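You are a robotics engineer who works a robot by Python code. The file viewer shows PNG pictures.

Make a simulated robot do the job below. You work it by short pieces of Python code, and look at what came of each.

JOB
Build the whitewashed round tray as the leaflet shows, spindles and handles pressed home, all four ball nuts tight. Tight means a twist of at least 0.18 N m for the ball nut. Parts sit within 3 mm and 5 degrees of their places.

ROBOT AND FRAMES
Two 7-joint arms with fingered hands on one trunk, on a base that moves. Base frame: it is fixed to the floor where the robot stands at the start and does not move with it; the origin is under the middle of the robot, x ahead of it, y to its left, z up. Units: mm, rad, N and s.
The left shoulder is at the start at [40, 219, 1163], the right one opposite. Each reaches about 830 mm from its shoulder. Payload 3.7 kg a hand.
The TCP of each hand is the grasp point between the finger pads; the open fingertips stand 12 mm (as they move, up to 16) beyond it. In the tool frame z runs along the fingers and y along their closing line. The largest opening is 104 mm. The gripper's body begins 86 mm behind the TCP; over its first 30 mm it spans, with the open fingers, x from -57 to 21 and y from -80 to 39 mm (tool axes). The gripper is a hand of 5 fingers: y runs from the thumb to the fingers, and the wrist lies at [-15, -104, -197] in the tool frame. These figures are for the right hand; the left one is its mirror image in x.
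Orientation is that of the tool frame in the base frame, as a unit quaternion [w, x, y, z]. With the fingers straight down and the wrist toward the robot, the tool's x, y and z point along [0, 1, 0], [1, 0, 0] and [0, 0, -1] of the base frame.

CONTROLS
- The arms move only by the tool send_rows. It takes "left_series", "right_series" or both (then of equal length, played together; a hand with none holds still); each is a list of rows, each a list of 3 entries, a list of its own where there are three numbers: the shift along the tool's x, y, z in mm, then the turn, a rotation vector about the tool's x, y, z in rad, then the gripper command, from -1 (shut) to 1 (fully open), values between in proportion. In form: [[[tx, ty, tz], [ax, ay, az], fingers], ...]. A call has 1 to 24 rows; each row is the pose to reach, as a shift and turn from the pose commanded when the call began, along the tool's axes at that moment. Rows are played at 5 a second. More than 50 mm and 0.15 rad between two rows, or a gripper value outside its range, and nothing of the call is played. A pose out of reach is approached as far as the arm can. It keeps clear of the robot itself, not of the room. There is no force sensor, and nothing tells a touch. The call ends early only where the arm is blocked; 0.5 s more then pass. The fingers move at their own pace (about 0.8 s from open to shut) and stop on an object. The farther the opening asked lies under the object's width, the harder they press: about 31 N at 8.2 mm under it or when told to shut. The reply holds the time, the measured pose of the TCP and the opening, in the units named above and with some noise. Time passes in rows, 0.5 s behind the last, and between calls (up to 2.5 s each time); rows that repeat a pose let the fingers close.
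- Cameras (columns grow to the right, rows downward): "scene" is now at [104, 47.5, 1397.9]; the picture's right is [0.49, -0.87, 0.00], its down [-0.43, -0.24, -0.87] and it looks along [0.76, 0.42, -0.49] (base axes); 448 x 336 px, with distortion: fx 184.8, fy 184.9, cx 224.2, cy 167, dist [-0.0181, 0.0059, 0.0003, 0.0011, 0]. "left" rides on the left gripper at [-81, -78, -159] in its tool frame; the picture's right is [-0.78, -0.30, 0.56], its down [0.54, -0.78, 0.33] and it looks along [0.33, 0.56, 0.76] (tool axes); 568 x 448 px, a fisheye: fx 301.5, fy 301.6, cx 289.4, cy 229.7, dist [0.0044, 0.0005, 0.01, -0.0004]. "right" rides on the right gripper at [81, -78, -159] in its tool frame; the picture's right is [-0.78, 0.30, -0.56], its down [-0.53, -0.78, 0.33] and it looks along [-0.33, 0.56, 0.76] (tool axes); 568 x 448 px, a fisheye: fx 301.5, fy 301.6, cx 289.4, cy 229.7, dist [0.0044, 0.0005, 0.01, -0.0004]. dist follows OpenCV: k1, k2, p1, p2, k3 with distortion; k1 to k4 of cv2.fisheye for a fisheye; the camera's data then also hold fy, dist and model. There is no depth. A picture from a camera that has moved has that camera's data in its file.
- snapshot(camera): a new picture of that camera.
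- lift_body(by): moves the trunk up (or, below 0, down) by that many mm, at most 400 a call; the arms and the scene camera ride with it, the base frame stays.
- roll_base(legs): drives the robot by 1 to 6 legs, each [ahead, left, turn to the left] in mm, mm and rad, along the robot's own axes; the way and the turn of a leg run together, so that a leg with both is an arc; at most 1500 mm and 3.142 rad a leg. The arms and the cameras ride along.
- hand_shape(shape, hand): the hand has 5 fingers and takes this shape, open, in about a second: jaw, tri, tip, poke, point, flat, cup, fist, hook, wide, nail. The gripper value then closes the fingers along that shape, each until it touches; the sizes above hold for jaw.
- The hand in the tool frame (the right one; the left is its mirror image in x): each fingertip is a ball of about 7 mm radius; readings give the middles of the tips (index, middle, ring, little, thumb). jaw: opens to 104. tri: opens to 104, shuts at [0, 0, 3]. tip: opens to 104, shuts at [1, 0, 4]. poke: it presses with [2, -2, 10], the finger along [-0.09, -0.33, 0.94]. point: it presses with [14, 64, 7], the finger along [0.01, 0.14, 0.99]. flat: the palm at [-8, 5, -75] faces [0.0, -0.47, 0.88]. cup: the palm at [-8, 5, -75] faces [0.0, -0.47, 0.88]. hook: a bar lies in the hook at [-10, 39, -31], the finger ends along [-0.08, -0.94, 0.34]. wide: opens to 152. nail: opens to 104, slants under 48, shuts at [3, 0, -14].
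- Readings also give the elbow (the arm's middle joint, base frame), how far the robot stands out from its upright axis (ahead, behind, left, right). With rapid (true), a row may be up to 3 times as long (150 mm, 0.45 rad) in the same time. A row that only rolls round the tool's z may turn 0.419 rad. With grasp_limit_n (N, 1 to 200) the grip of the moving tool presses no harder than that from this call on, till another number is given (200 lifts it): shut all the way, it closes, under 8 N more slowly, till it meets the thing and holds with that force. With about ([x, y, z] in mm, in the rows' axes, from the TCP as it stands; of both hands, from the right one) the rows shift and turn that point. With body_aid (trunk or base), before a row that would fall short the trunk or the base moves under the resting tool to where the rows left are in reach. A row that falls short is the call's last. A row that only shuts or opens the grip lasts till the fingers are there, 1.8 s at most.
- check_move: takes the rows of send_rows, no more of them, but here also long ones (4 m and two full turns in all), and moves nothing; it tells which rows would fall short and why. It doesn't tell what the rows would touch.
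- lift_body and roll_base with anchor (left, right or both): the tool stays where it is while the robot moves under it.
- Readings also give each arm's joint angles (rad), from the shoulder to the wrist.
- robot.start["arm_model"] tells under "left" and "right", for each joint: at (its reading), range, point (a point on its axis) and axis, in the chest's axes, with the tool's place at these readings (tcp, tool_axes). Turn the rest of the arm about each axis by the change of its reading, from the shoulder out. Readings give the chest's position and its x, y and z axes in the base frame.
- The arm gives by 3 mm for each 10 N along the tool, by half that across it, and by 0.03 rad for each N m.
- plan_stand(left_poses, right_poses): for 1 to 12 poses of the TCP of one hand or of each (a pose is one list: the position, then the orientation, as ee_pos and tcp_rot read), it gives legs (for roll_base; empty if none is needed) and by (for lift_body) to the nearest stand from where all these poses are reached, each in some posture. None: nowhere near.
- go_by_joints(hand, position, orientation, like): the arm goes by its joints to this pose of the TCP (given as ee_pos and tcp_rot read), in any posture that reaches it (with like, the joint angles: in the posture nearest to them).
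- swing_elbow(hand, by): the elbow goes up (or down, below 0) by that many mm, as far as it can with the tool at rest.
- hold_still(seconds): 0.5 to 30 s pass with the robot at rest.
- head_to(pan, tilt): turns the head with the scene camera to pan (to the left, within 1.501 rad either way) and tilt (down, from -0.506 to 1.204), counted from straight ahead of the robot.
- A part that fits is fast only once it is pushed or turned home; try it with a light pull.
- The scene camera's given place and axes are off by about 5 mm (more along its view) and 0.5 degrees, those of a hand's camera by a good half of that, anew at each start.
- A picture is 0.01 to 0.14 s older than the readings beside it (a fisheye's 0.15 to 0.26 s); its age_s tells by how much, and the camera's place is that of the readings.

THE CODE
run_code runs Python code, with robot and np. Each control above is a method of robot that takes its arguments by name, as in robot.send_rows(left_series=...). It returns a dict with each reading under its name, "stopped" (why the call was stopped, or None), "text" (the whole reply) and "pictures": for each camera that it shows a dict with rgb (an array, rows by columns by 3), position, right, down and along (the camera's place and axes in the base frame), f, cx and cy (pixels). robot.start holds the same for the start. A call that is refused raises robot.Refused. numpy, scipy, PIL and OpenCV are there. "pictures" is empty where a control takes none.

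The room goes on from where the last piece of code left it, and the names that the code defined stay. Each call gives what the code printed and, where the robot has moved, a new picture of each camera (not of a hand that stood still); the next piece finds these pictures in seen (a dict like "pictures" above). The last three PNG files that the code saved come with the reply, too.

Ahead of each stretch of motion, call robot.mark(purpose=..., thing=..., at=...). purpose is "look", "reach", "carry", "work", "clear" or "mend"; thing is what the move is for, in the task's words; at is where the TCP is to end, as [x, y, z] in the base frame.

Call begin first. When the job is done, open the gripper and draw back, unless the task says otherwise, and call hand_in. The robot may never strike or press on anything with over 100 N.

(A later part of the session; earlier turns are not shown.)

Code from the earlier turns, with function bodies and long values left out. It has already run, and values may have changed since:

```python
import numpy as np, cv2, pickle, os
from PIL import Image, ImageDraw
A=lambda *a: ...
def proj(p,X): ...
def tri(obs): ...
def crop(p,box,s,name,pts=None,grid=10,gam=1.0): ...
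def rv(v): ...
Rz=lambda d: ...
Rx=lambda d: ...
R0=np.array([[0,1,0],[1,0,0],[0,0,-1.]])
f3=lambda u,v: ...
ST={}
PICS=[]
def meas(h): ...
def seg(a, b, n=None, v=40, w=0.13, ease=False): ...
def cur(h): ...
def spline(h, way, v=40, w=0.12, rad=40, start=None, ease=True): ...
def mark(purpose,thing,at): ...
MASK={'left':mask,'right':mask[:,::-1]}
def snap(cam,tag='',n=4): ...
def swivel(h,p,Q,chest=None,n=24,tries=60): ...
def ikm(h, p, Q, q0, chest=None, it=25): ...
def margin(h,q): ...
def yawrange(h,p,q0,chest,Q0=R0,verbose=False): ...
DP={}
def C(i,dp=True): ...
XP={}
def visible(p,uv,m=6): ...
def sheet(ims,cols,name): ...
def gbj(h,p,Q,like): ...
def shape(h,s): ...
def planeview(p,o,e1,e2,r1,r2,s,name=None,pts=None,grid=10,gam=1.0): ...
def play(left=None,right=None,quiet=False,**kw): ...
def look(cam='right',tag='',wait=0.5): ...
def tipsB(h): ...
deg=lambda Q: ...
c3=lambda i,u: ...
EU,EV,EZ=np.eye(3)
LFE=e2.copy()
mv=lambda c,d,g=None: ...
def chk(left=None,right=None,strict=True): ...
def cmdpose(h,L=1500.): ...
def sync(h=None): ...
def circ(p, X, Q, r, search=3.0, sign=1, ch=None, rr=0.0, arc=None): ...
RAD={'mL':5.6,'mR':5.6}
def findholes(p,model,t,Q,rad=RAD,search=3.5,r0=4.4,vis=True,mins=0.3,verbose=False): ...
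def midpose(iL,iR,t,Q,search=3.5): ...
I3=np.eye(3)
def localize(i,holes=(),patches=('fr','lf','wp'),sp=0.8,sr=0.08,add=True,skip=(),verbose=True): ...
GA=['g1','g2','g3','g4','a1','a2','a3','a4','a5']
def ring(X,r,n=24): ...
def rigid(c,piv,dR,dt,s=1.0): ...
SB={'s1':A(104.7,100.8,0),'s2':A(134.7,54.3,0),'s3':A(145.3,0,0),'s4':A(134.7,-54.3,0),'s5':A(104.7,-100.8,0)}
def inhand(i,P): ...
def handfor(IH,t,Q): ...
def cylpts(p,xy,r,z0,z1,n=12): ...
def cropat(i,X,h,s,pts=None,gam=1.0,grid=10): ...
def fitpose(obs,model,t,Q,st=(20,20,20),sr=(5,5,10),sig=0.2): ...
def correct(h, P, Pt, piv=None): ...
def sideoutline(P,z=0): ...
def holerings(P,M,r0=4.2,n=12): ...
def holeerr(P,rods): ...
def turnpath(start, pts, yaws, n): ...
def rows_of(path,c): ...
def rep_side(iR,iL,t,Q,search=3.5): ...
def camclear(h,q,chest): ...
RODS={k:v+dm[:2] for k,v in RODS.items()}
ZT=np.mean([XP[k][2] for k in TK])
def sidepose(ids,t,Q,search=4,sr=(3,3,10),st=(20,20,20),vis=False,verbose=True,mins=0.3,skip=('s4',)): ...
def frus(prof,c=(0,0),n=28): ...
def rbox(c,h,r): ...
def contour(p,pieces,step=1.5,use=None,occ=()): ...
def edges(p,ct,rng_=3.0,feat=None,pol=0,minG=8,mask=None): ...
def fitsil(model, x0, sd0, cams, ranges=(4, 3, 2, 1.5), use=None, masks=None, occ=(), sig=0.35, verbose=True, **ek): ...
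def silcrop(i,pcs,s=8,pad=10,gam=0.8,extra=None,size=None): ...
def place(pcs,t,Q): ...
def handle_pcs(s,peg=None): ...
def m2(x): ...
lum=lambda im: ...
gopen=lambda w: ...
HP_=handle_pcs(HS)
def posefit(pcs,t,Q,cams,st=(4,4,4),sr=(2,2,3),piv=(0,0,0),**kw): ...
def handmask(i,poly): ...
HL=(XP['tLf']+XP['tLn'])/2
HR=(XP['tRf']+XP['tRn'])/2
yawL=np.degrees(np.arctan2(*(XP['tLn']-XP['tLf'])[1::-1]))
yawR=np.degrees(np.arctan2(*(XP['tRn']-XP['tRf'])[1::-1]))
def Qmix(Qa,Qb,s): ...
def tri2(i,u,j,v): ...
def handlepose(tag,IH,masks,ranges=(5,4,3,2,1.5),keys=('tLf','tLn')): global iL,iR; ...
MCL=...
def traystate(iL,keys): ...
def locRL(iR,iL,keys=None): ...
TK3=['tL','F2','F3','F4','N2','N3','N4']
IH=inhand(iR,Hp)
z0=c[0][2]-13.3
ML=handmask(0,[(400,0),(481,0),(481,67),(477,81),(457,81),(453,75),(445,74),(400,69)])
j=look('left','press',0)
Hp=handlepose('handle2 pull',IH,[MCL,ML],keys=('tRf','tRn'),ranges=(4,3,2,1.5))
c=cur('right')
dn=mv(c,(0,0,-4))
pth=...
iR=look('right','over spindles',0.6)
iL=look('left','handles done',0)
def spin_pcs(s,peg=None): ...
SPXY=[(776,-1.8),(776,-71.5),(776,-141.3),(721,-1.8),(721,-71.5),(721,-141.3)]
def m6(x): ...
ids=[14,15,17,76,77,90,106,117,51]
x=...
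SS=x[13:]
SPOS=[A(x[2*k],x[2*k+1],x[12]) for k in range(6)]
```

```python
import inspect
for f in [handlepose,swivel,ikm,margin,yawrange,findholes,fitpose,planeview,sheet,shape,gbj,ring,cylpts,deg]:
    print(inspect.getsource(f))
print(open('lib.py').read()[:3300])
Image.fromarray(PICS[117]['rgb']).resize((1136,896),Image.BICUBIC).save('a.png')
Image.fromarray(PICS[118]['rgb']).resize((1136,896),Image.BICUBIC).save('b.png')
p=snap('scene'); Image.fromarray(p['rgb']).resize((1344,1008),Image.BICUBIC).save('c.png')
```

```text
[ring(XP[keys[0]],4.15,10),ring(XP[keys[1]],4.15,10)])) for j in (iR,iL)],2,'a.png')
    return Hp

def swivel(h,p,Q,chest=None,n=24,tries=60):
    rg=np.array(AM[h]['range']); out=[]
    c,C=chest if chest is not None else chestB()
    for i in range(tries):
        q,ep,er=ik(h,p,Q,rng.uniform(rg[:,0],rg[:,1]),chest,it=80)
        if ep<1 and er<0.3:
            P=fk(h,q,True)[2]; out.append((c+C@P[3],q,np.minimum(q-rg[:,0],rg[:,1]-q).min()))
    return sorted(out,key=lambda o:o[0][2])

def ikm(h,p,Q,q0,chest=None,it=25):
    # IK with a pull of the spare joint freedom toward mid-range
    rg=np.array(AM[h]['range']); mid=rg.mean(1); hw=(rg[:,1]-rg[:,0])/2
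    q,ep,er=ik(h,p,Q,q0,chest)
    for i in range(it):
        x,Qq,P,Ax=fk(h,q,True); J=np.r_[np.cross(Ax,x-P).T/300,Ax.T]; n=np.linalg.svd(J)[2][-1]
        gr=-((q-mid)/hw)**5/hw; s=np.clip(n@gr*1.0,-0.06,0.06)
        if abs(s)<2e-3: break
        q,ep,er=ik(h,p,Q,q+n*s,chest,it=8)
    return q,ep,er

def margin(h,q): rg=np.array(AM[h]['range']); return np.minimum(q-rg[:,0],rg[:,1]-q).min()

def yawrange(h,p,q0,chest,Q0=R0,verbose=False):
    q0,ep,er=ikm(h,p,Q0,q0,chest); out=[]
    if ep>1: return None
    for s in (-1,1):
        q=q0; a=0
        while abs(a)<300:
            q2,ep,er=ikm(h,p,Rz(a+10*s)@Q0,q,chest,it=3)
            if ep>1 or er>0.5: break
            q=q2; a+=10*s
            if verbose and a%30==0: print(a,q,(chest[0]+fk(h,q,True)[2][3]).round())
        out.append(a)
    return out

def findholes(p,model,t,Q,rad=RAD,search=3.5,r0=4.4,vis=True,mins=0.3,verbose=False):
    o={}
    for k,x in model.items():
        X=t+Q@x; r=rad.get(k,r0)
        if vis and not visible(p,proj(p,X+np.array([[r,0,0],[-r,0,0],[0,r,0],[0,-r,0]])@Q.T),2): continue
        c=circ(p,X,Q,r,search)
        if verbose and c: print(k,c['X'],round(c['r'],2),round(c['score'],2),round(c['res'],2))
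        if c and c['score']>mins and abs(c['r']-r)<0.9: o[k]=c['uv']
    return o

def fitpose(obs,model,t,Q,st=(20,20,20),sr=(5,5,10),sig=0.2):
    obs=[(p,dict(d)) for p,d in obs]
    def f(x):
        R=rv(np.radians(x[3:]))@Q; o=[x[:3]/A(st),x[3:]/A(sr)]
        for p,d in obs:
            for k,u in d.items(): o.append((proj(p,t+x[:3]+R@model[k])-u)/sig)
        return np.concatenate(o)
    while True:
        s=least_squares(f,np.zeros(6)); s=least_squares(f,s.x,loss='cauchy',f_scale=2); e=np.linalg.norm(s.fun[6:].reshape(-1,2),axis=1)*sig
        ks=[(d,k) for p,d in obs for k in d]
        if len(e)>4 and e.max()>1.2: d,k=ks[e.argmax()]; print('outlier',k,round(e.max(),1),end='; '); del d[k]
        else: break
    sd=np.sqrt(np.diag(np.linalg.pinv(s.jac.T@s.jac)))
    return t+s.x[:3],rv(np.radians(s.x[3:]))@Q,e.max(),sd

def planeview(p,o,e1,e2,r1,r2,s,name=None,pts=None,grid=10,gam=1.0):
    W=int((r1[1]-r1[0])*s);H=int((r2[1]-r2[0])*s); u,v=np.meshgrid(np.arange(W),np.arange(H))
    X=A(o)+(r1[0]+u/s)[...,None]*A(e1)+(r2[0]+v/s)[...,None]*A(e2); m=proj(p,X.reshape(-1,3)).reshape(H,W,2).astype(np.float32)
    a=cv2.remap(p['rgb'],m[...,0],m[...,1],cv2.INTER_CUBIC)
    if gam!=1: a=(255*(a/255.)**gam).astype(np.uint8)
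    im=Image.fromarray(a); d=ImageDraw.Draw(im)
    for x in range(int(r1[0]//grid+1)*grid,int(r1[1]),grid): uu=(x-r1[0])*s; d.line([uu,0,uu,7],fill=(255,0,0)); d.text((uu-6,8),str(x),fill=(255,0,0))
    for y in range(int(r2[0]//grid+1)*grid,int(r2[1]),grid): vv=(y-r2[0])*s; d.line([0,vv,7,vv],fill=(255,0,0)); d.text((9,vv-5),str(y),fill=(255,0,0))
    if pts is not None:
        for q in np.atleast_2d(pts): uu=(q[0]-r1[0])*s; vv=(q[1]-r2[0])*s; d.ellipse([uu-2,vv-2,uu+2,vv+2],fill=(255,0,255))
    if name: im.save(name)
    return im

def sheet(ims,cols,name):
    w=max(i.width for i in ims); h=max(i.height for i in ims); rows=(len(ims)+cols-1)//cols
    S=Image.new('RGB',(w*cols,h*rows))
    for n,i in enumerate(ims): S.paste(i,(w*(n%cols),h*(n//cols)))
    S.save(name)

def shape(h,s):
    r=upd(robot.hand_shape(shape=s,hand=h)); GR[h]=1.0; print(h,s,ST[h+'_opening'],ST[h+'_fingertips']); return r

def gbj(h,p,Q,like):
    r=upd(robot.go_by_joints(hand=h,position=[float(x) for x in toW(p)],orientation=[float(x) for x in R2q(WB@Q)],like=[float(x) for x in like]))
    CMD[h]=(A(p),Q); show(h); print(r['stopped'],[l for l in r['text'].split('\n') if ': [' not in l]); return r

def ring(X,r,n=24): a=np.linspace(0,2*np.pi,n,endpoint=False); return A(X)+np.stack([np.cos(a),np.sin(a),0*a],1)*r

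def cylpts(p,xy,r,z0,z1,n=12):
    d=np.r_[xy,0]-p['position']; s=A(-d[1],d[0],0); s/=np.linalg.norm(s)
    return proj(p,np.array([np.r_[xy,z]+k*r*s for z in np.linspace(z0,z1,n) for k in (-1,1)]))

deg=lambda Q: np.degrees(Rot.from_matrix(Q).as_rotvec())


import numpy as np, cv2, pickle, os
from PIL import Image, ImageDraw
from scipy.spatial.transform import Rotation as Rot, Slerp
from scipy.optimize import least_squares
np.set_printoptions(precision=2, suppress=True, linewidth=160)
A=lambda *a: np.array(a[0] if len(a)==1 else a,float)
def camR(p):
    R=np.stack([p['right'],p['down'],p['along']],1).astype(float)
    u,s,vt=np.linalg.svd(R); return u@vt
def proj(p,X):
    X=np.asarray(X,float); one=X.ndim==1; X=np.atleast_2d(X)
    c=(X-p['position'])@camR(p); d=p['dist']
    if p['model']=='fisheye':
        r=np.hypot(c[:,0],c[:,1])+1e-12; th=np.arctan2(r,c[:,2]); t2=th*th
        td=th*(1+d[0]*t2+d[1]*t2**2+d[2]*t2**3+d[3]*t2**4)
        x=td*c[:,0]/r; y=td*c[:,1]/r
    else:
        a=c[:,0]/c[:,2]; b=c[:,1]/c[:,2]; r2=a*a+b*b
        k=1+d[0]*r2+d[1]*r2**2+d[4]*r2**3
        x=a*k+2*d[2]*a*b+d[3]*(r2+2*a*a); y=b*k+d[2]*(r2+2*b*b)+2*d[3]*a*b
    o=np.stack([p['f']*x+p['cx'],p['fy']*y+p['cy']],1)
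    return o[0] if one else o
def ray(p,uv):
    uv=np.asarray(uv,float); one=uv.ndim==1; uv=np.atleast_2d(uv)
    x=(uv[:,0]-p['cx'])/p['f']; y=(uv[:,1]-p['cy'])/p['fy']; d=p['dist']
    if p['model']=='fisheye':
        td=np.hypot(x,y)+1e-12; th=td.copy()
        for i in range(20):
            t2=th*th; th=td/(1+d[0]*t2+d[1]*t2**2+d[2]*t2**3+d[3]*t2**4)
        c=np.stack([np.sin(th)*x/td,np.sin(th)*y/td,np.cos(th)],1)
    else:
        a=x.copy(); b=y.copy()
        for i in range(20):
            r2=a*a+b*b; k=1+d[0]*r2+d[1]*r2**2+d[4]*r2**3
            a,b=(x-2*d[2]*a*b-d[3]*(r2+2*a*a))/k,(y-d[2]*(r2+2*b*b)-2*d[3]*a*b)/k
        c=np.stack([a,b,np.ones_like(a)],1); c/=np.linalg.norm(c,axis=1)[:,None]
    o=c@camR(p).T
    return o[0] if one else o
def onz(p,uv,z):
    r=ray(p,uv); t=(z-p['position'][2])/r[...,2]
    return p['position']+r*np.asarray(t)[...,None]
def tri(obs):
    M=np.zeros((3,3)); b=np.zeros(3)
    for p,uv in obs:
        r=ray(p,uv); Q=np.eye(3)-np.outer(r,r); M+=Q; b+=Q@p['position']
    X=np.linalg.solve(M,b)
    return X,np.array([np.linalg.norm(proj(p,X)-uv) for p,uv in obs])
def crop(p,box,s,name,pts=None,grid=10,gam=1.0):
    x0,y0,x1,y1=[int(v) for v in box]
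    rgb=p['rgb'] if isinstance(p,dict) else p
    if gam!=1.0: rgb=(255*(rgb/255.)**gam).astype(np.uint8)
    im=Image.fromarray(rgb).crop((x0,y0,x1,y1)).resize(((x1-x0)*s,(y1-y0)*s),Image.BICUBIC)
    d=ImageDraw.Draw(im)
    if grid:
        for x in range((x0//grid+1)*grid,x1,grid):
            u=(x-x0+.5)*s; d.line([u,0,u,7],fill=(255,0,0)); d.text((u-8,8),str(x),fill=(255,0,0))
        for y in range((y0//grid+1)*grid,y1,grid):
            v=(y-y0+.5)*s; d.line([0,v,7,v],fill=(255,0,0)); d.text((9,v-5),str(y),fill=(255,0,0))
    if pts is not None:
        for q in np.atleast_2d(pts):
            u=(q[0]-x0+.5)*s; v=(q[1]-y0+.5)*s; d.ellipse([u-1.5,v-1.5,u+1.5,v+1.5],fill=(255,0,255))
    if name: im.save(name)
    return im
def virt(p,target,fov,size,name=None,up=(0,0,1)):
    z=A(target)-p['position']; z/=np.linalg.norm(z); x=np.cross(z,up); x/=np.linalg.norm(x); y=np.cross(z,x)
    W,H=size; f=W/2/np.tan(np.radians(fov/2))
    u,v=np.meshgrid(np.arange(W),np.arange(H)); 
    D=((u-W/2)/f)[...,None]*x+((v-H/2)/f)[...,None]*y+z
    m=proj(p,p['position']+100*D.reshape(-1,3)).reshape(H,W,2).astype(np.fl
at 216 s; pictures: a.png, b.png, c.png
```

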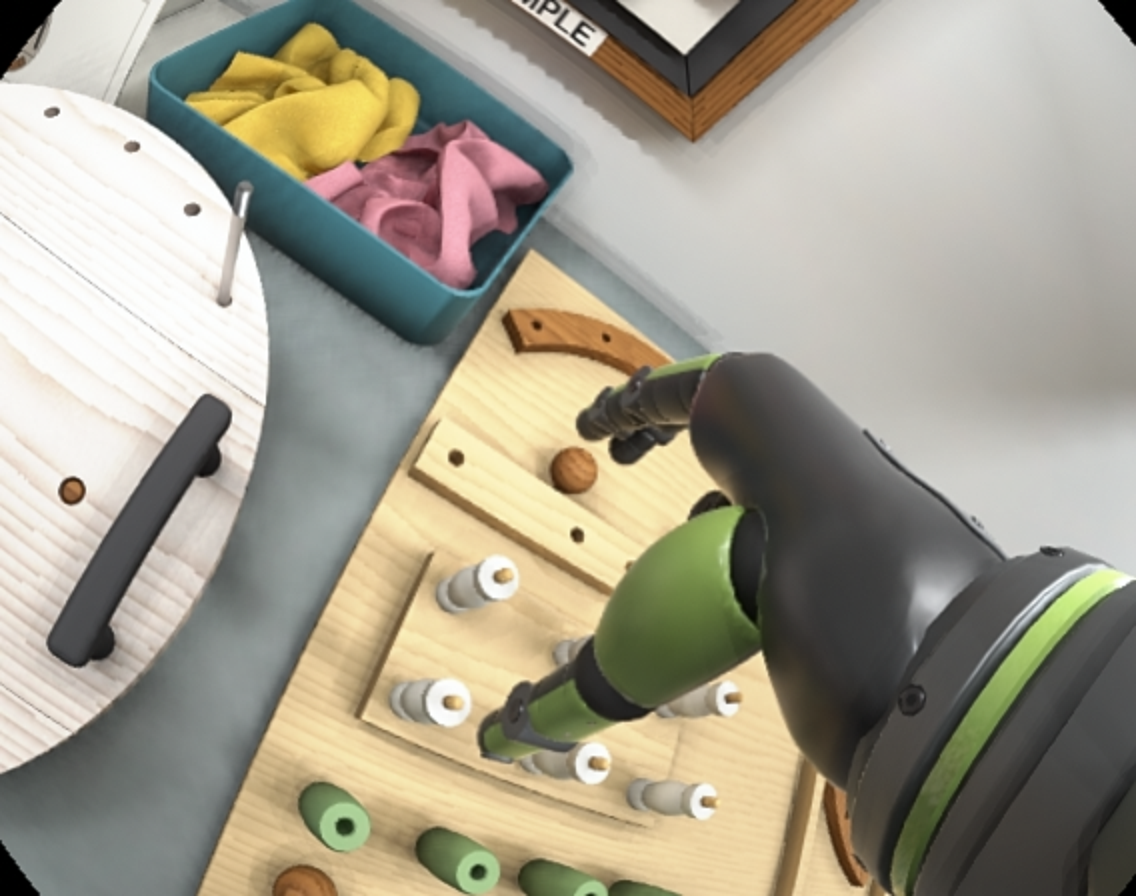

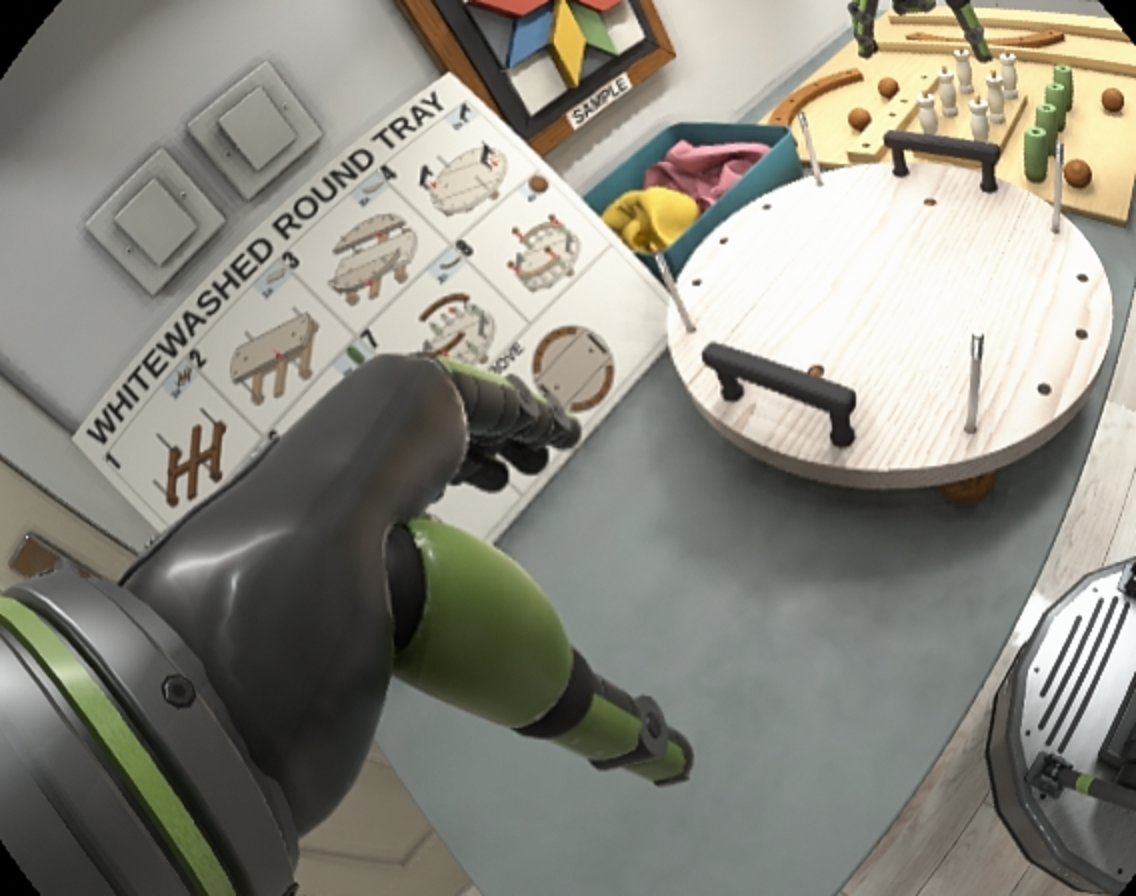

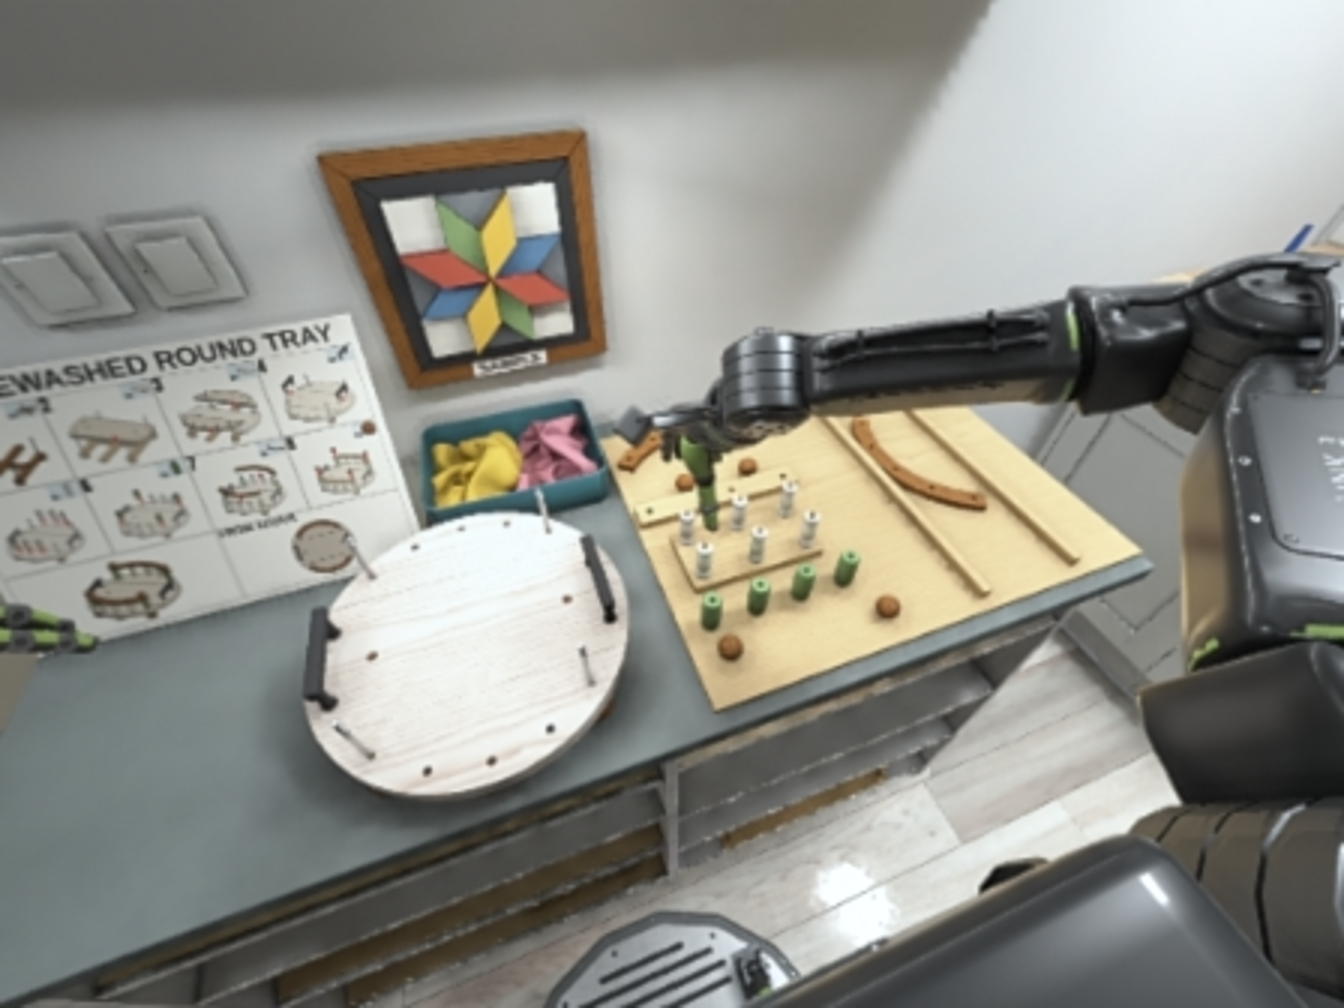

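```python
for i in range(100,120):
    p=PICS[i]; print(i,p['cam'],p['tag'],i in DP, p['position'].round())
for k in ['F2','F3','F4','N2','N3','N4','tL','tR']:
    s=k+' '
    for i in [110,111,112,113,114,115,116,117,118]:
        if i not in DP or PICS[i]['cam']=='scene': continue
        p=C(i)
        if not visible(p,proj(p,XP[k]),8): continue
        c=circ(p,XP[k],I3,RAD.get(k,4.2),3,rr=1)
        if c and c['score']>0.4: s+=' %d%s:(%.1f,%.1f r%.1f)'%(i,p['cam'][0],*c['X'][:2],c['r'])
    print(s)
print(SB)
planeview(C(7),XP['lf1'],-EV,-LFE,(-380,70),(-200,110),2.6,'a.png',grid=1000)
```

```text
100 left handle1 at holes True [ 546.  568. 1176.]
101 right handle1 pushed True [ 642.  310. 1084.]
102 left handle1 pushed True [ 546.  568. 1176.]
103 left press True [ 546.  568. 1176.]
104 right handle1 pull True [ 643.  310. 1086.]
105 left handle1 pull True [ 546.  568. 1176.]
106 right over handle2 True [ 764.  -52. 1086.]
107 left handle1 done True [ 545.  567. 1176.]
108 right handle2 over True [ 638.   45. 1111.]
109 left handle2 over True [ 546.  567. 1176.]
110 right handle2 at holes True [ 651.   38. 1105.]
111 left handle2 at holes True [ 546.  567. 1176.]
112 right handle2 pushed True [ 651.   38. 1093.]
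113 left handle2 pushed True [ 546.  567. 1176.]
114 left press False [ 546.  568. 1176.]
115 right handle2 pull True [ 650.   40. 1096.]
116 left handle2 pull True [ 546.  567. 1176.]
117 right over spindles True [ 692.   77. 1123.]
118 left handles done True [ 546.  567. 1176.]
119 scene  False [ 352.  164. 1397.]
F2  111l:(853.3,315.8 r3.1) 113l:(853.3,316.0 r3.1) 116l:(853.2,315.4 r3.4) 117r:(853.4,315.7 r4.1) 118l:(853.3,315.8 r3.1)
F3  111l:(864.1,261.8 r3.1) 113l:(864.1,261.8 r3.1) 116l:(864.3,262.0 r3.1) 117r:(864.0,261.5 r4.1) 118l:(864.0,261.9 r3.1)
F4  111l:(853.6,206.7 r3.3) 113l:(853.6,206.7 r3.5) 116l:(853.6,206.4 r3.1) 117r:(853.4,207.2 r4.1) 118l:(853.5,206.4 r2.9)
N2  110r:(584.7,207.0 r4.2) 111l:(584.5,206.7 r3.7) 112r:(584.7,207.0 r4.1) 113l:(584.5,206.7 r3.7) 115r:(584.8,207.2 r4.1) 116l:(584.5,206.9 r3.8) 118l:(584.5,206.9 r3.7)
N3  110r:(574.1,261.2 r4.1) 111l:(573.9,261.2 r3.9) 112r:(574.0,261.3 r4.1) 113l:(573.8,261.2 r3.9) 115r:(574.0,261.6 r4.0) 116l:(573.9,261.3 r3.9) 118l:(573.9,261.4 r3.9)
N4  110r:(584.7,315.4 r3.9) 111l:(584.4,315.6 r4.0) 112r:(584.5,315.6 r4.0) 113l:(584.4,315.6 r4.0) 115r:(584.7,315.9 r3.9) 116l:(584.5,315.6 r4.0) 118l:(584.4,315.8 r3.9)
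tL  110r:(718.7,363.7 r4.8) 111l:(718.7,362.8 r5.2) 112r:(718.9,363.9 r4.9) 113l:(718.7,362.7 r5.2) 115r:(719.1,363.6 r4.6) 116l:(718.9,362.6 r5.4) 118l:(718.7,362.5 r5.3)
tR  111l:(719.1,161.7 r5.0) 113l:(719.2,161.6 r5.0) 116l:(720.4,157.5 r4.7) 117r:(718.8,160.9 r5.2) 118l:(718.9,161.0 r5.0)
{'s1': array([104.7, 100.8,   0. ]), 's2': array([134.7,  54.3,   0. ]), 's3': array([145.3,   0. ,   0. ]), 's4': array([134.7, -54.3,   0. ]), 's5': array([ 104.7, -100.8,    0. ])}
at 216 s; pictures: a.png
```

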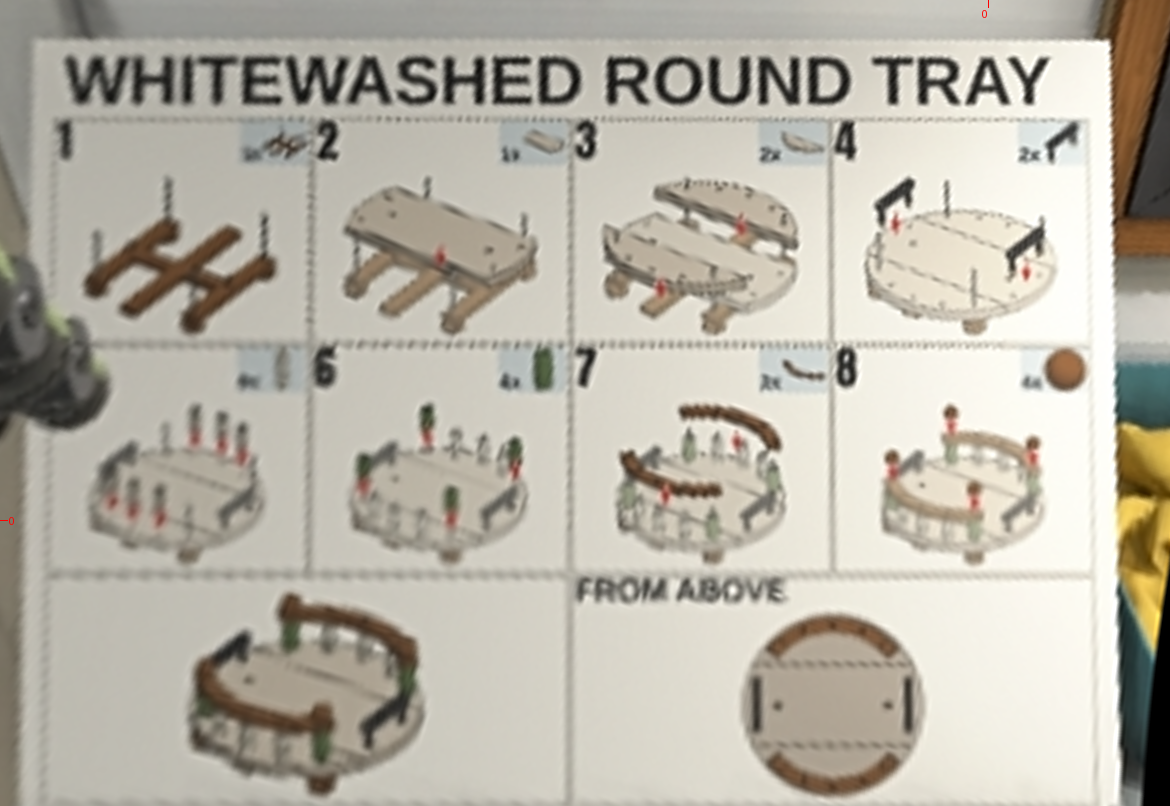

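```python
for k,v in dict(F2=(853.4,315.7),F3=(864.0,261.5),F4=(853.4,207.1),N2=(584.6,207.0),N3=(574.0,261.3),N4=(584.6,315.6)).items(): XP[k]=A(v[0],v[1],ZT)
print(SPOS, ZT)
ZS=862.45; GH=39.0
g=A(721,-1.5,ZS+GH+3.0)
path=spline('right',[(g+A(0,0,38),R0,gopen(38)),(g,R0,gopen(38))],v=22,rad=14)
chk(right=path); mark('reach','spindle',g); play(right=path)
i=look('right','at spindle 1'); print(ST['right_fingertips'], tipsB('right'))
localize(i,TK3+['g1','g2','tR'],patches=('lf',))
SP=spin_pcs(SS,peg=11)
silcrop(i,place(SP[:4],A(721,-1.5,ZS),I3),size=900,pad=50).save('a.png')
```

```text
[array([776.08,  -1.53, 862.45]), array([776.07, -71.56, 862.45]), array([ 776.09, -141.46,  862.45]), array([720.95,  -1.49, 862.45]), array([720.97, -71.66, 862.45]), array([ 720.94, -141.72,  862.45])] 894.2837561414336
right t=220.4 at [721.8   -1.79 903.4 ] err [ 0.8  -0.29 -1.05] rot [ 0.22 -0.12 -0.06] open 34.4 q [ 1.72  0.9  -2.05  2.12  0.76 -1.07  1.51]
pic 120 right at spindle 1
[[9.2, 25.5, 4.2], [-9.2, 25.9, 3.3], [-25.3, -6.6, -55.2], [-36.1, -8.4, -61.9], [0.1, -26.7, 2.7]] [[747.26   7.53 898.89]
 [747.64 -10.88 899.72]
 [715.   -27.17 958.09]
 [713.17 -37.99 964.74]
 [695.05  -1.52 900.24]]
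loc 120 4 med 0.21 max 0.39 [ 0.13  0.57 -0.52  0.01  0.01 -0.01] ['F4', 'g1', 'g2', 'tR']
at 221 s; pictures: scene, right, a.png
```

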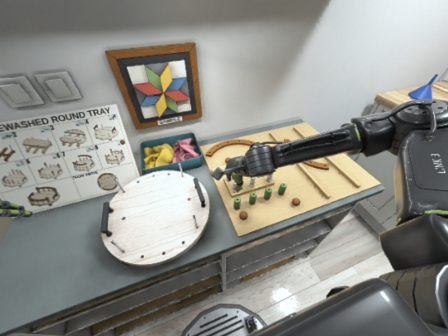

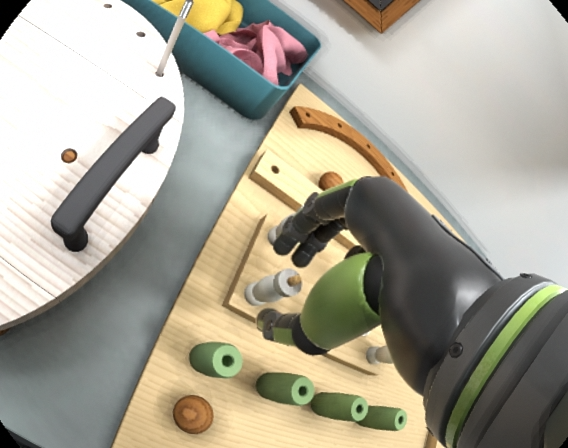

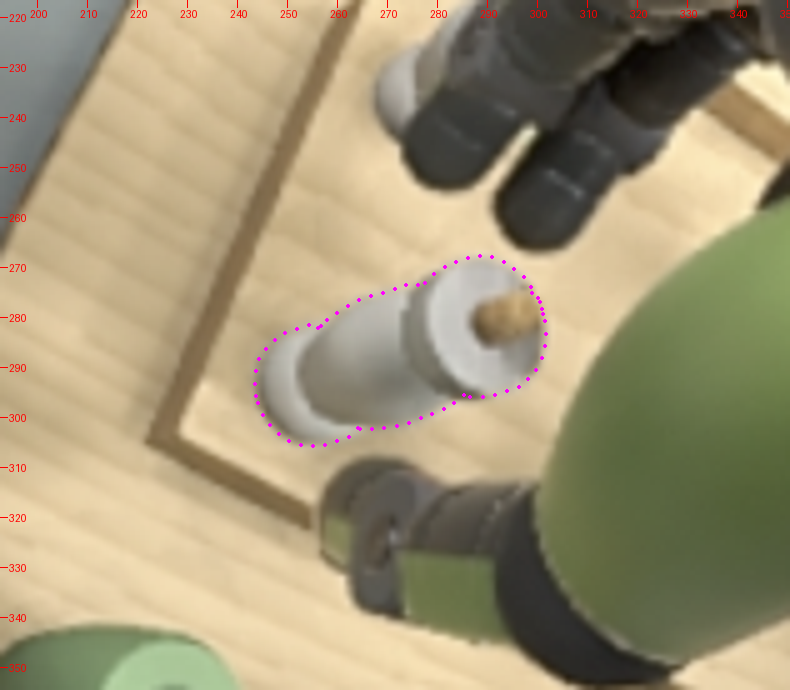

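```python
c=cur('right'); mark('reach','spindle',c[0])
play(right=[(c[0],c[1],-1.0)],grasp_limit_n=10); print(ST['right_fingertips'])
i=look('right','spindle 1 gripped'); localize(i,TK3+['g1','g2','tR'],patches=('lf',)); print(ST['right_fingertips'],ST['right_opening'])
silcrop(i,place(SP[:4],SPOS[3],I3),size=900,pad=50).save('a.png')
```

```text
right t=222.6 at [721.97  -1.64 903.3 ] err [ 0.97 -0.14 -1.15] rot [ 0.22 -0.12 -0.06] open 6.3 q [ 1.72  0.9  -2.05  2.12  0.76 -1.07  1.51]
[[8.9, 10.0, 5.6], [-9.1, 9.0, 3.0], [-25.3, -6.6, -55.2], [-36.1, -8.4, -61.9], [-0.1, -13.4, 3.1]]
pic 121 right spindle 1 gripped
loc 121 4 med 0.21 max 0.54 [-0.09  0.55 -0.36  0.01  0.02 -0.  ] ['F4', 'g1', 'g2', 'tR']
[[7.9, 10.7, 3.7], [-9.3, 8.8, 5.4], [-25.1, -7.5, -60.4], [-36.5, -6.4, -66.6], [-0.5, -13.3, 2.7]] 5.9
at 223 s; pictures: scene, right, a.png
```

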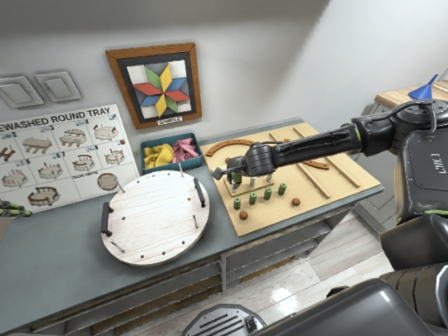

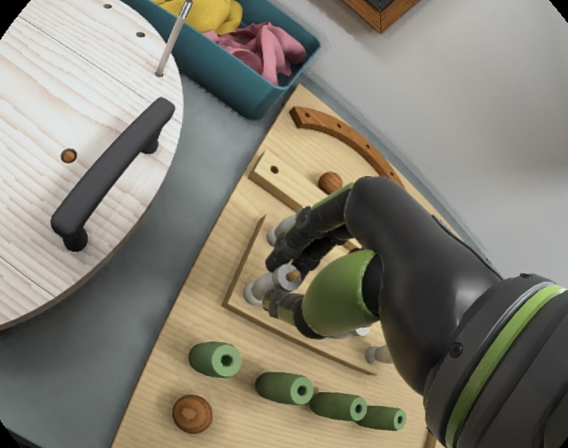

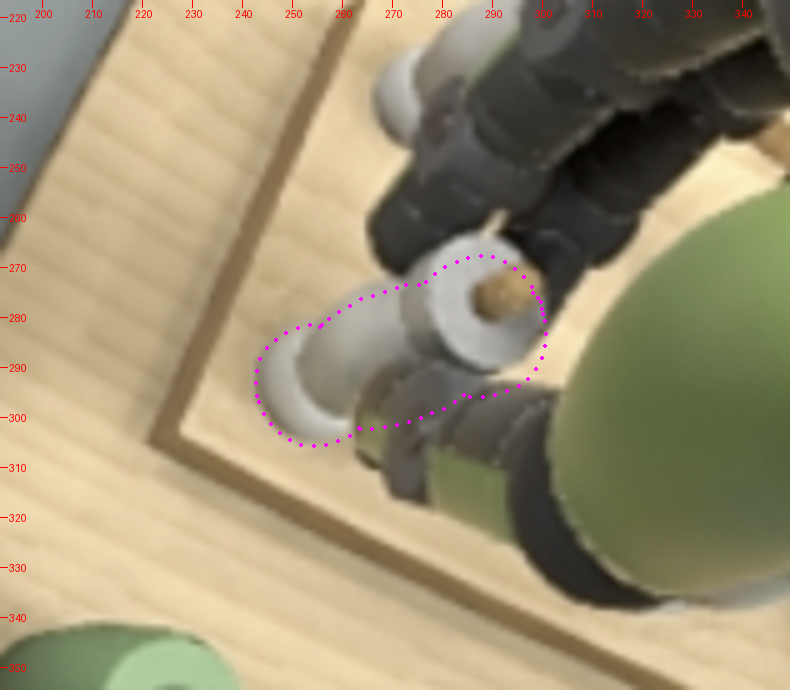

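```python
def spincarry(hole,off=(0,0),above=24,zc=1026):
    c=cur('right'); t=XP[hole]+A(off[0],off[1],GH+3+above)
    up=seg(c,mv(c,(0,0,24)),3)
    d=(t-c[0])*A(1,1,0); d/=np.linalg.norm(d)
    path=up+spline('right',[(c[0]+A(0,0,50),None),(A(*(c[0]+d*70)[:2],zc),None),(A(*(t-d*25)[:2],zc),None),(t+A(0,0,30),None),(t,None)],start=up[-1],v=42,rad=25)
    return path,t
path,t=spincarry('F2',(-1.5,0))
def clear(path,drop=53):
    P=np.array([p[0] for p in path]); s=np.linspace(0,len(P)-1,200); P=np.stack([np.interp(s,np.arange(len(P)),P[:,k]) for k in range(3)],1)
    for k,r in zip(('FL','FR','NL','NR'),RODS.values() if isinstance(RODS,dict) else RODS):
        d=np.hypot(P[:,0]-r[0],P[:,1]-r[1]); j=d.argmin(); print(k,'%.0f'%d[j],'zbot %.0f'%(P[j,2]-drop),end='; ')
    m=np.abs(P[:,1]-124)<22; print('handle',(P[m,2].min()-drop).round() if m.any() else None)
clear(path); print(len(path))
chk(right=path); mark('carry','spindle',t); play(right=path)
iR=look('right','spindle 1 over F2'); iL=look('left','spindle 1 over F2',0); print(ST['right_fingertips'],ST['right_opening'])
locRL(iR,iL)
t0=meas('right')[0]+A(1.5,0,-GH-2)
sheet([silcrop(j,place(SP,t0,I3),size=650,pad=25,gam=1.5) for j in (iR,iL)],2,'a.png')
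```

```text
FL 55 zbot 907; FR 33 zbot 973; NL 238 zbot 971; NR 161 zbot 973; handle 973.0
15
right t=226.7 at [852.1  316.45 959.6 ] err [ 0.2   0.75 -0.68] rot [-0.06  0.09  0.03] open 5.4 q [ 1.52 -0.17 -1.61  0.96  0.95 -1.26  1.24]
pic 122 right spindle 1 over F2
pic 123 left spindle 1 over F2
[[7.7, 11.6, 3.9], [-8.8, 6.9, 3.9], [-24.9, -4.0, -65.9], [-37.6, -5.6, -69.8], [0.0, -10.4, 2.9]] 5.1
loc 122 11 med 0.19 max 0.58 [-0.64  0.08  0.72  0.1  -0.02 -0.03] ['tL']
loc 123 32 med 0.06 max 2.17 [ 0.1   1.   -0.57  0.02 -0.    0.02] ['tL', 'F2', 'F3', 'F4', 'N2', 'N3', 'N4']
at 227 s; pictures: scene, right, a.png
```

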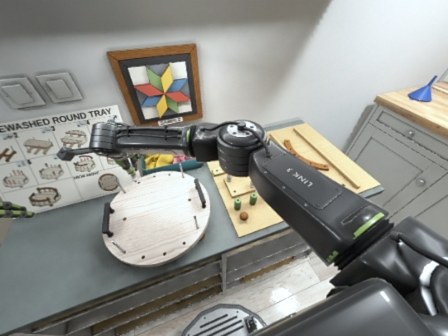

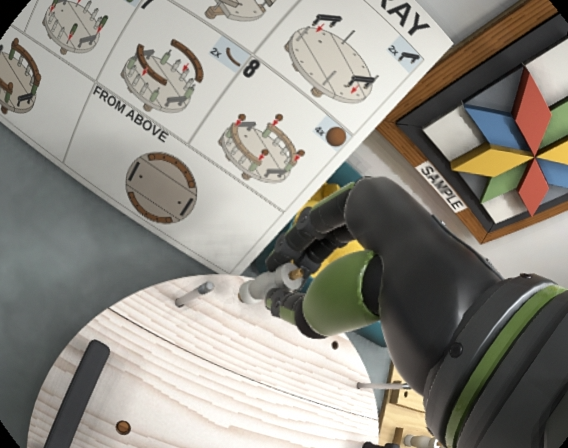

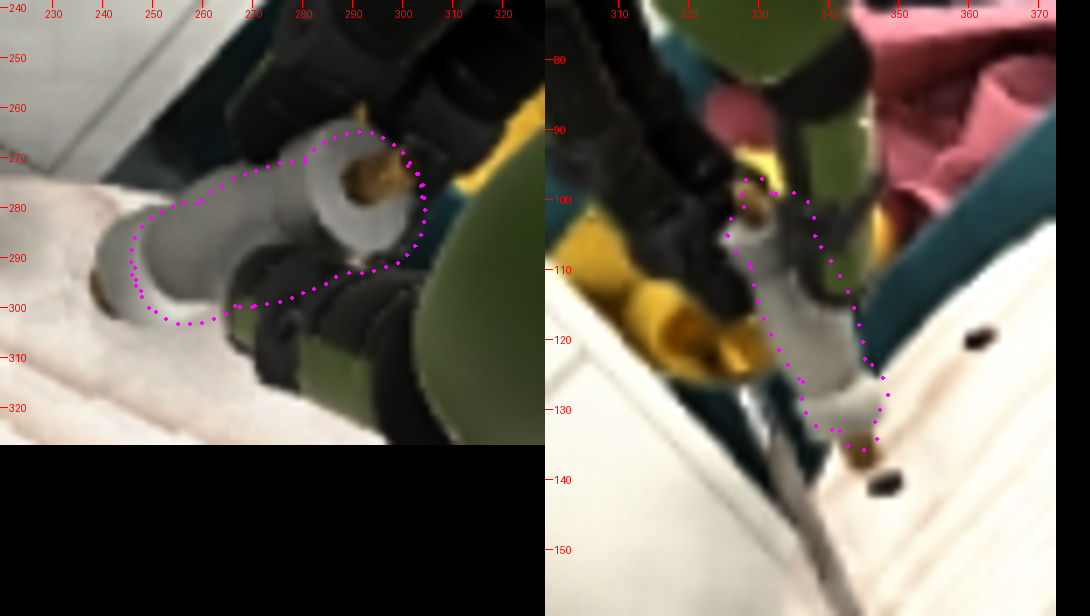

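```python
def darkmask(i,th=70,dil=1):
    a=PICS[i]['rgb'].astype(float); m=((a.max(2)<th)|((a[...,1]>a[...,2]+18)&(a[...,1]>a[...,0]+8)))
    return cv2.dilate(m.astype(np.uint8),np.ones((2*dil+1,2*dil+1),np.uint8))
sheet([cropat(iR,t0+A(0,0,25),(45,35),9,gam=1.2),cropat(iL,t0+A(0,0,20),(25,32),11,gam=1.2)],2,'b.png')
SP=spin_pcs(SS,peg=12)
THM=handmask(iR,[(263,292),(275,286),(300,290),(330,270),(330,330),(263,330)])
TL=handmask(iL,[(331,85),(347,85),(347,116),(338,116)])
for Qi,ti in ((I3,t0+A(0,2,-2)),(Rx(4),t0+A(0,4,-2))):
    P=posefit(SP,ti,Qi,[C(iR),C(iL)],st=(4,4,4),sr=(5,5,.01),piv=(0,0,40),masks=[THM,TL],ranges=(5,4,3,2,1.5),minG=5)
    print(P[0],deg(P[1]))
sheet([silcrop(j,place(SP,*P),size=650,pad=15,gam=1.2) for j in (iR,iL)],2,'a.png')
```

```text
fit [-0.04  0.85  2.4   4.08  5.87 -0.  ] sd [0.32 0.28 0.51 0.24 0.27 0.01] n [92, 62] med 0.26
[849.84 321.69 919.31] [ 4.08  5.87 -0.  ]
fit [-0.03  1.63  2.48  0.1   5.88 -0.  ] sd [0.32 0.29 0.51 0.25 0.27 0.01] n [92, 62] med 0.27
[849.85 321.69 919.29] [ 4.1   5.87 -0.21]
at 227 s; pictures: b.png, a.png
```

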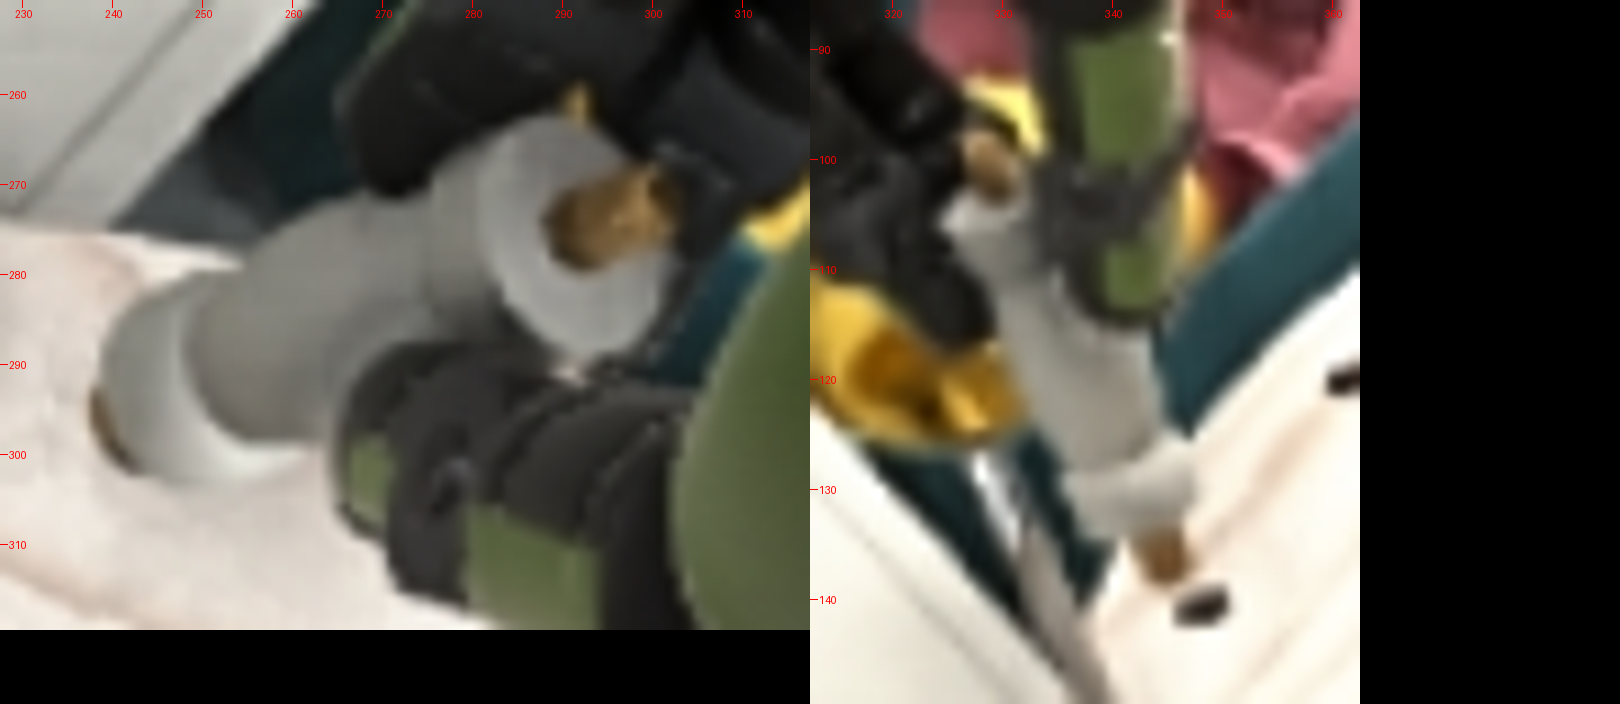

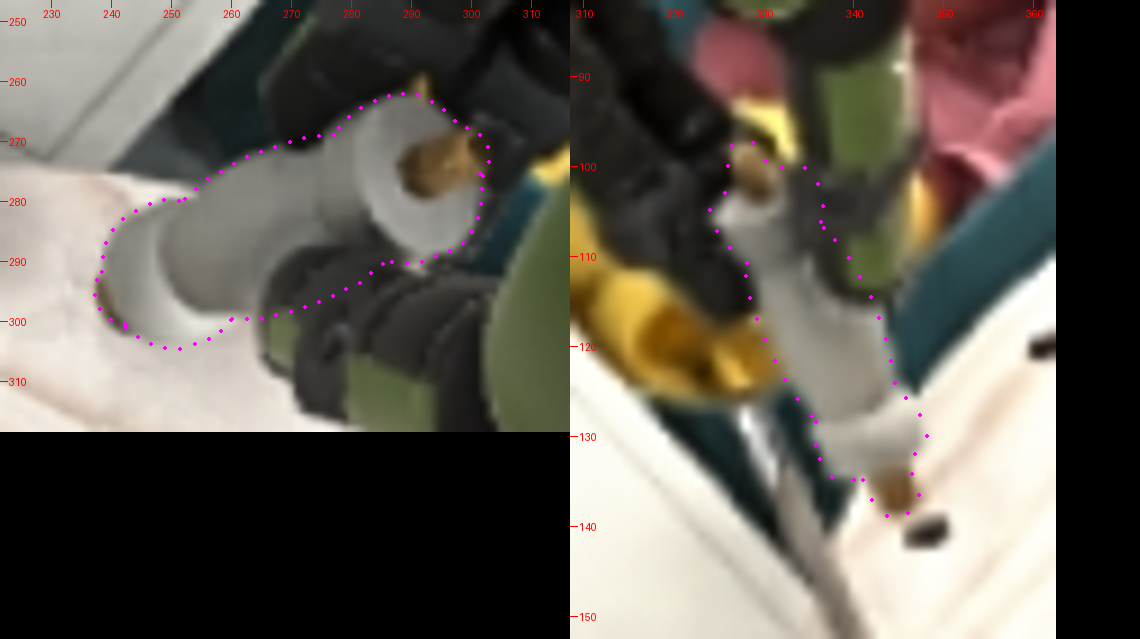

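```python
iR2=look('right','spindle 1 over F2 b',0); iL2=look('left','',0); print(ST['right_fingertips'],ST['right_opening'],ST['clock'])
locRL(iR2,iL2)
P2=posefit(SP,P[0],P[1],[C(iR2),C(iL2)],st=(4,4,4),sr=(5,5,.01),piv=(0,0,40),masks=[THM,TL],ranges=(4,3,2,1.5),minG=5); print(P2[0],deg(P2[1]))
def m7(x):
    R=rv(np.radians(np.r_[x[3:5],0]))@P2[1]; return place(spin_pcs(x[5:11],peg=x[11]),P2[0]+x[:3],R)
x,sd=fitsil(m7,np.r_[np.zeros(5),SS,12],np.r_[3,3,3,3,3,.2,.5,.5,.5,.5,.5,2],[C(iR2),C(iL2)],ranges=(2,1.5,1.5),masks=[THM,TL],minG=5)
sheet([silcrop(j,m7(x),size=650,pad=15,gam=1.2) for j in (iR2,iL2)],2,'a.png')
```

```text
pic 124 right spindle 1 over F2 b
pic 125 left 
[[7.7, 11.6, 3.9], [-8.8, 6.9, 3.9], [-24.9, -4.0, -65.9], [-37.6, -5.6, -69.8], [0.0, -10.4, 2.9]] 5.1 227.2
loc 124 11 med 0.19 max 0.58 [-0.64  0.08  0.72  0.1  -0.02 -0.03] ['tL']
loc 125 32 med 0.06 max 2.18 [ 0.1   1.   -0.57  0.02 -0.    0.02] ['tL', 'F2', 'F3', 'F4', 'N2', 'N3', 'N4']
fit [-0.03  0.03  0.07  0.01  0.02 -0.  ] sd [0.33 0.29 0.52 0.24 0.27 0.01] n [93, 62] med 0.27
[849.82 321.72 919.36] [ 4.1   5.89 -0.21]
fit [-0.3   0.2   0.1   0.27  0.35 50.04  9.05  8.24  9.58  9.01  8.81 11.54] sd [0.3  0.27 0.55 0.39 0.43 0.19 0.15 0.23 0.14 0.12 0.3  0.55] n [96, 60] med 0.23
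at 227 s; pictures: a.png
```

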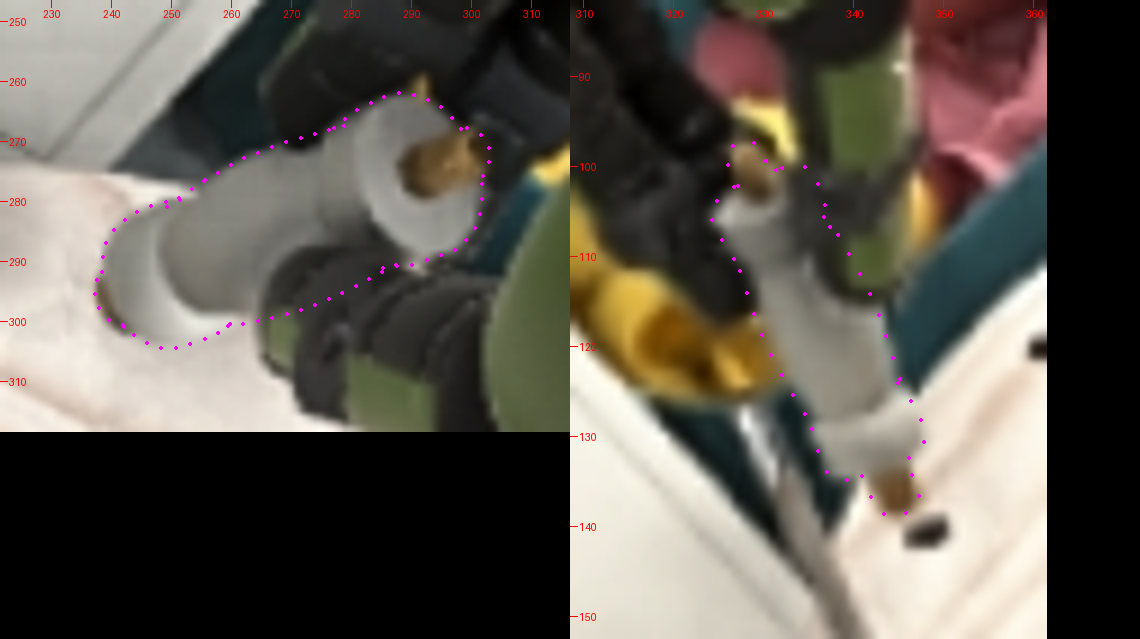

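```python
PEG=11.8
def upright(Q):
    z=Q[:,2]; a=np.cross(z,A(0,0,1)); s=np.linalg.norm(a); return rv(a/(s+1e-12)*np.arcsin(s))@Q
def tilt(Q): z=Q[:,2]; return np.degrees(A(-z[1],z[0]))
P=(P2[0]+x[:3]*0.5,rv(np.radians(np.r_[x[3:5],0])*0.5)@P2[1])
Pt=(XP['F2']+A(0,0,PEG+3),upright(P[1]))
tg=correct('right',P,Pt); path=seg(cur('right'),tg,3)
chk(right=path); mark('carry','spindle',tg[0]); play(right=path)
def spinpose(tag,P,ranges=(4,3,2,1.5),mL=None,vis=True,pcs=None,loc=True):
    iR=look('right',tag); iL=look('left',tag,0); print(ST['right_fingertips'][:2],ST['right_fingertips'][4],ST['right_opening'])
    if loc: locRL(iR,iL)
    return (iR,iL)+spinfit(iR,iL,P,ranges,mL,vis,pcs)
def thumbmask(i,iR):
    t,Q=PICS[iR]['tcp']; th=t+Q@PICS[iR]['tips'][4]; m=np.zeros((448,568),np.uint8); p=C(i)
    for s in np.linspace(0,30,10):
        X=th+Q@A(0,-0.3*s,-s); u=proj(p,X); r=9.0*p['f']/np.linalg.norm(X-p['position']); cv2.circle(m,(int(round(u[0])),int(round(u[1]))),int(round(r+1)),1,-1)
    return m
def spinfit(iR,iL,P,ranges=(4,3,2,1.5),mL=None,vis=True,pcs=None):
    pcs=pcs or SP
    P=posefit(pcs,P[0],P[1],[C(iR),C(iL)],st=(3,3,3),sr=(4,4,.01),piv=(0,0,40),masks=[THM,thumbmask(iL,iR) if mL is None else mL],ranges=ranges,minG=5)
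    print('base',P[0],'tilt',tilt(P[1]),'tip',P[0]-P[1][:,2]*PEG)
    if vis: sheet([silcrop(j,place(pcs,*P),size=600,pad=12,gam=1.2) for j in (iR,iL)],2,'a.png')
    return (P,)
SP=spin_pcs([50,9.05,7.3,9.4,9.0,8.9],peg=PEG)
iR,iL,P=spinpose('spindle 1 at F2',Pt)
print(XP['F2'],traystate(iL,['F3','F4','N2','N3','N4']))
sheet([cropat(iR,XP['F2']+A(0,0,10),(30,25),11,gam=1.2,pts=proj(C(iR),ring(XP['F2'],4.2))),cropat(iL,XP['F2']+A(0,0,10),(18,18),15,gam=1.2,pts=proj(C(iL),ring(XP['F2'],4.2)))],2,'b.png')
```

```text
right t=228.9 at [851.3  312.69 949.7 ] err [ 0.01  0.06 -0.6 ] rot [-0.03  0.34  0.05] open 5.0 q [ 1.49 -0.17 -1.63  1.02  0.78 -1.31  1.3 ]
pic 126 right spindle 1 at F2
pic 127 left spindle 1 at F2
[[7.7, 11.6, 3.9], [-8.8, 6.9, 3.9]] [-0.5, -12.2, 3.4] 5.0
loc 126 12 med 0.16 max 0.95 [ 0.64  0.5  -0.91 -0.   -0.01  0.03] ['tL', 'F2']
loc 127 30 med 0.05 max 2.13 [ 0.08  0.87 -0.64  0.03  0.    0.02] ['tL', 'F2', 'N2', 'N3', 'N4']
fit [ 0.2   0.17 -0.22  0.93  0.28  0.  ] sd [0.46 0.4  0.56 0.3  0.33 0.01] n [94, 57] med 0.22
base [853.41 316.52 908.87] tilt [0.93 0.28] tip [853.35 316.71 897.07]
[853.4  315.7  894.28] {'F3': [-0.1, -0.2], 'F4': [0.1, -0.4], 'N2': [0.0, -0.0], 'N3': [0.1, 0.1], 'N4': [0.1, 0.2]}
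at 229 s; pictures: scene, right, a.png, b.png
```

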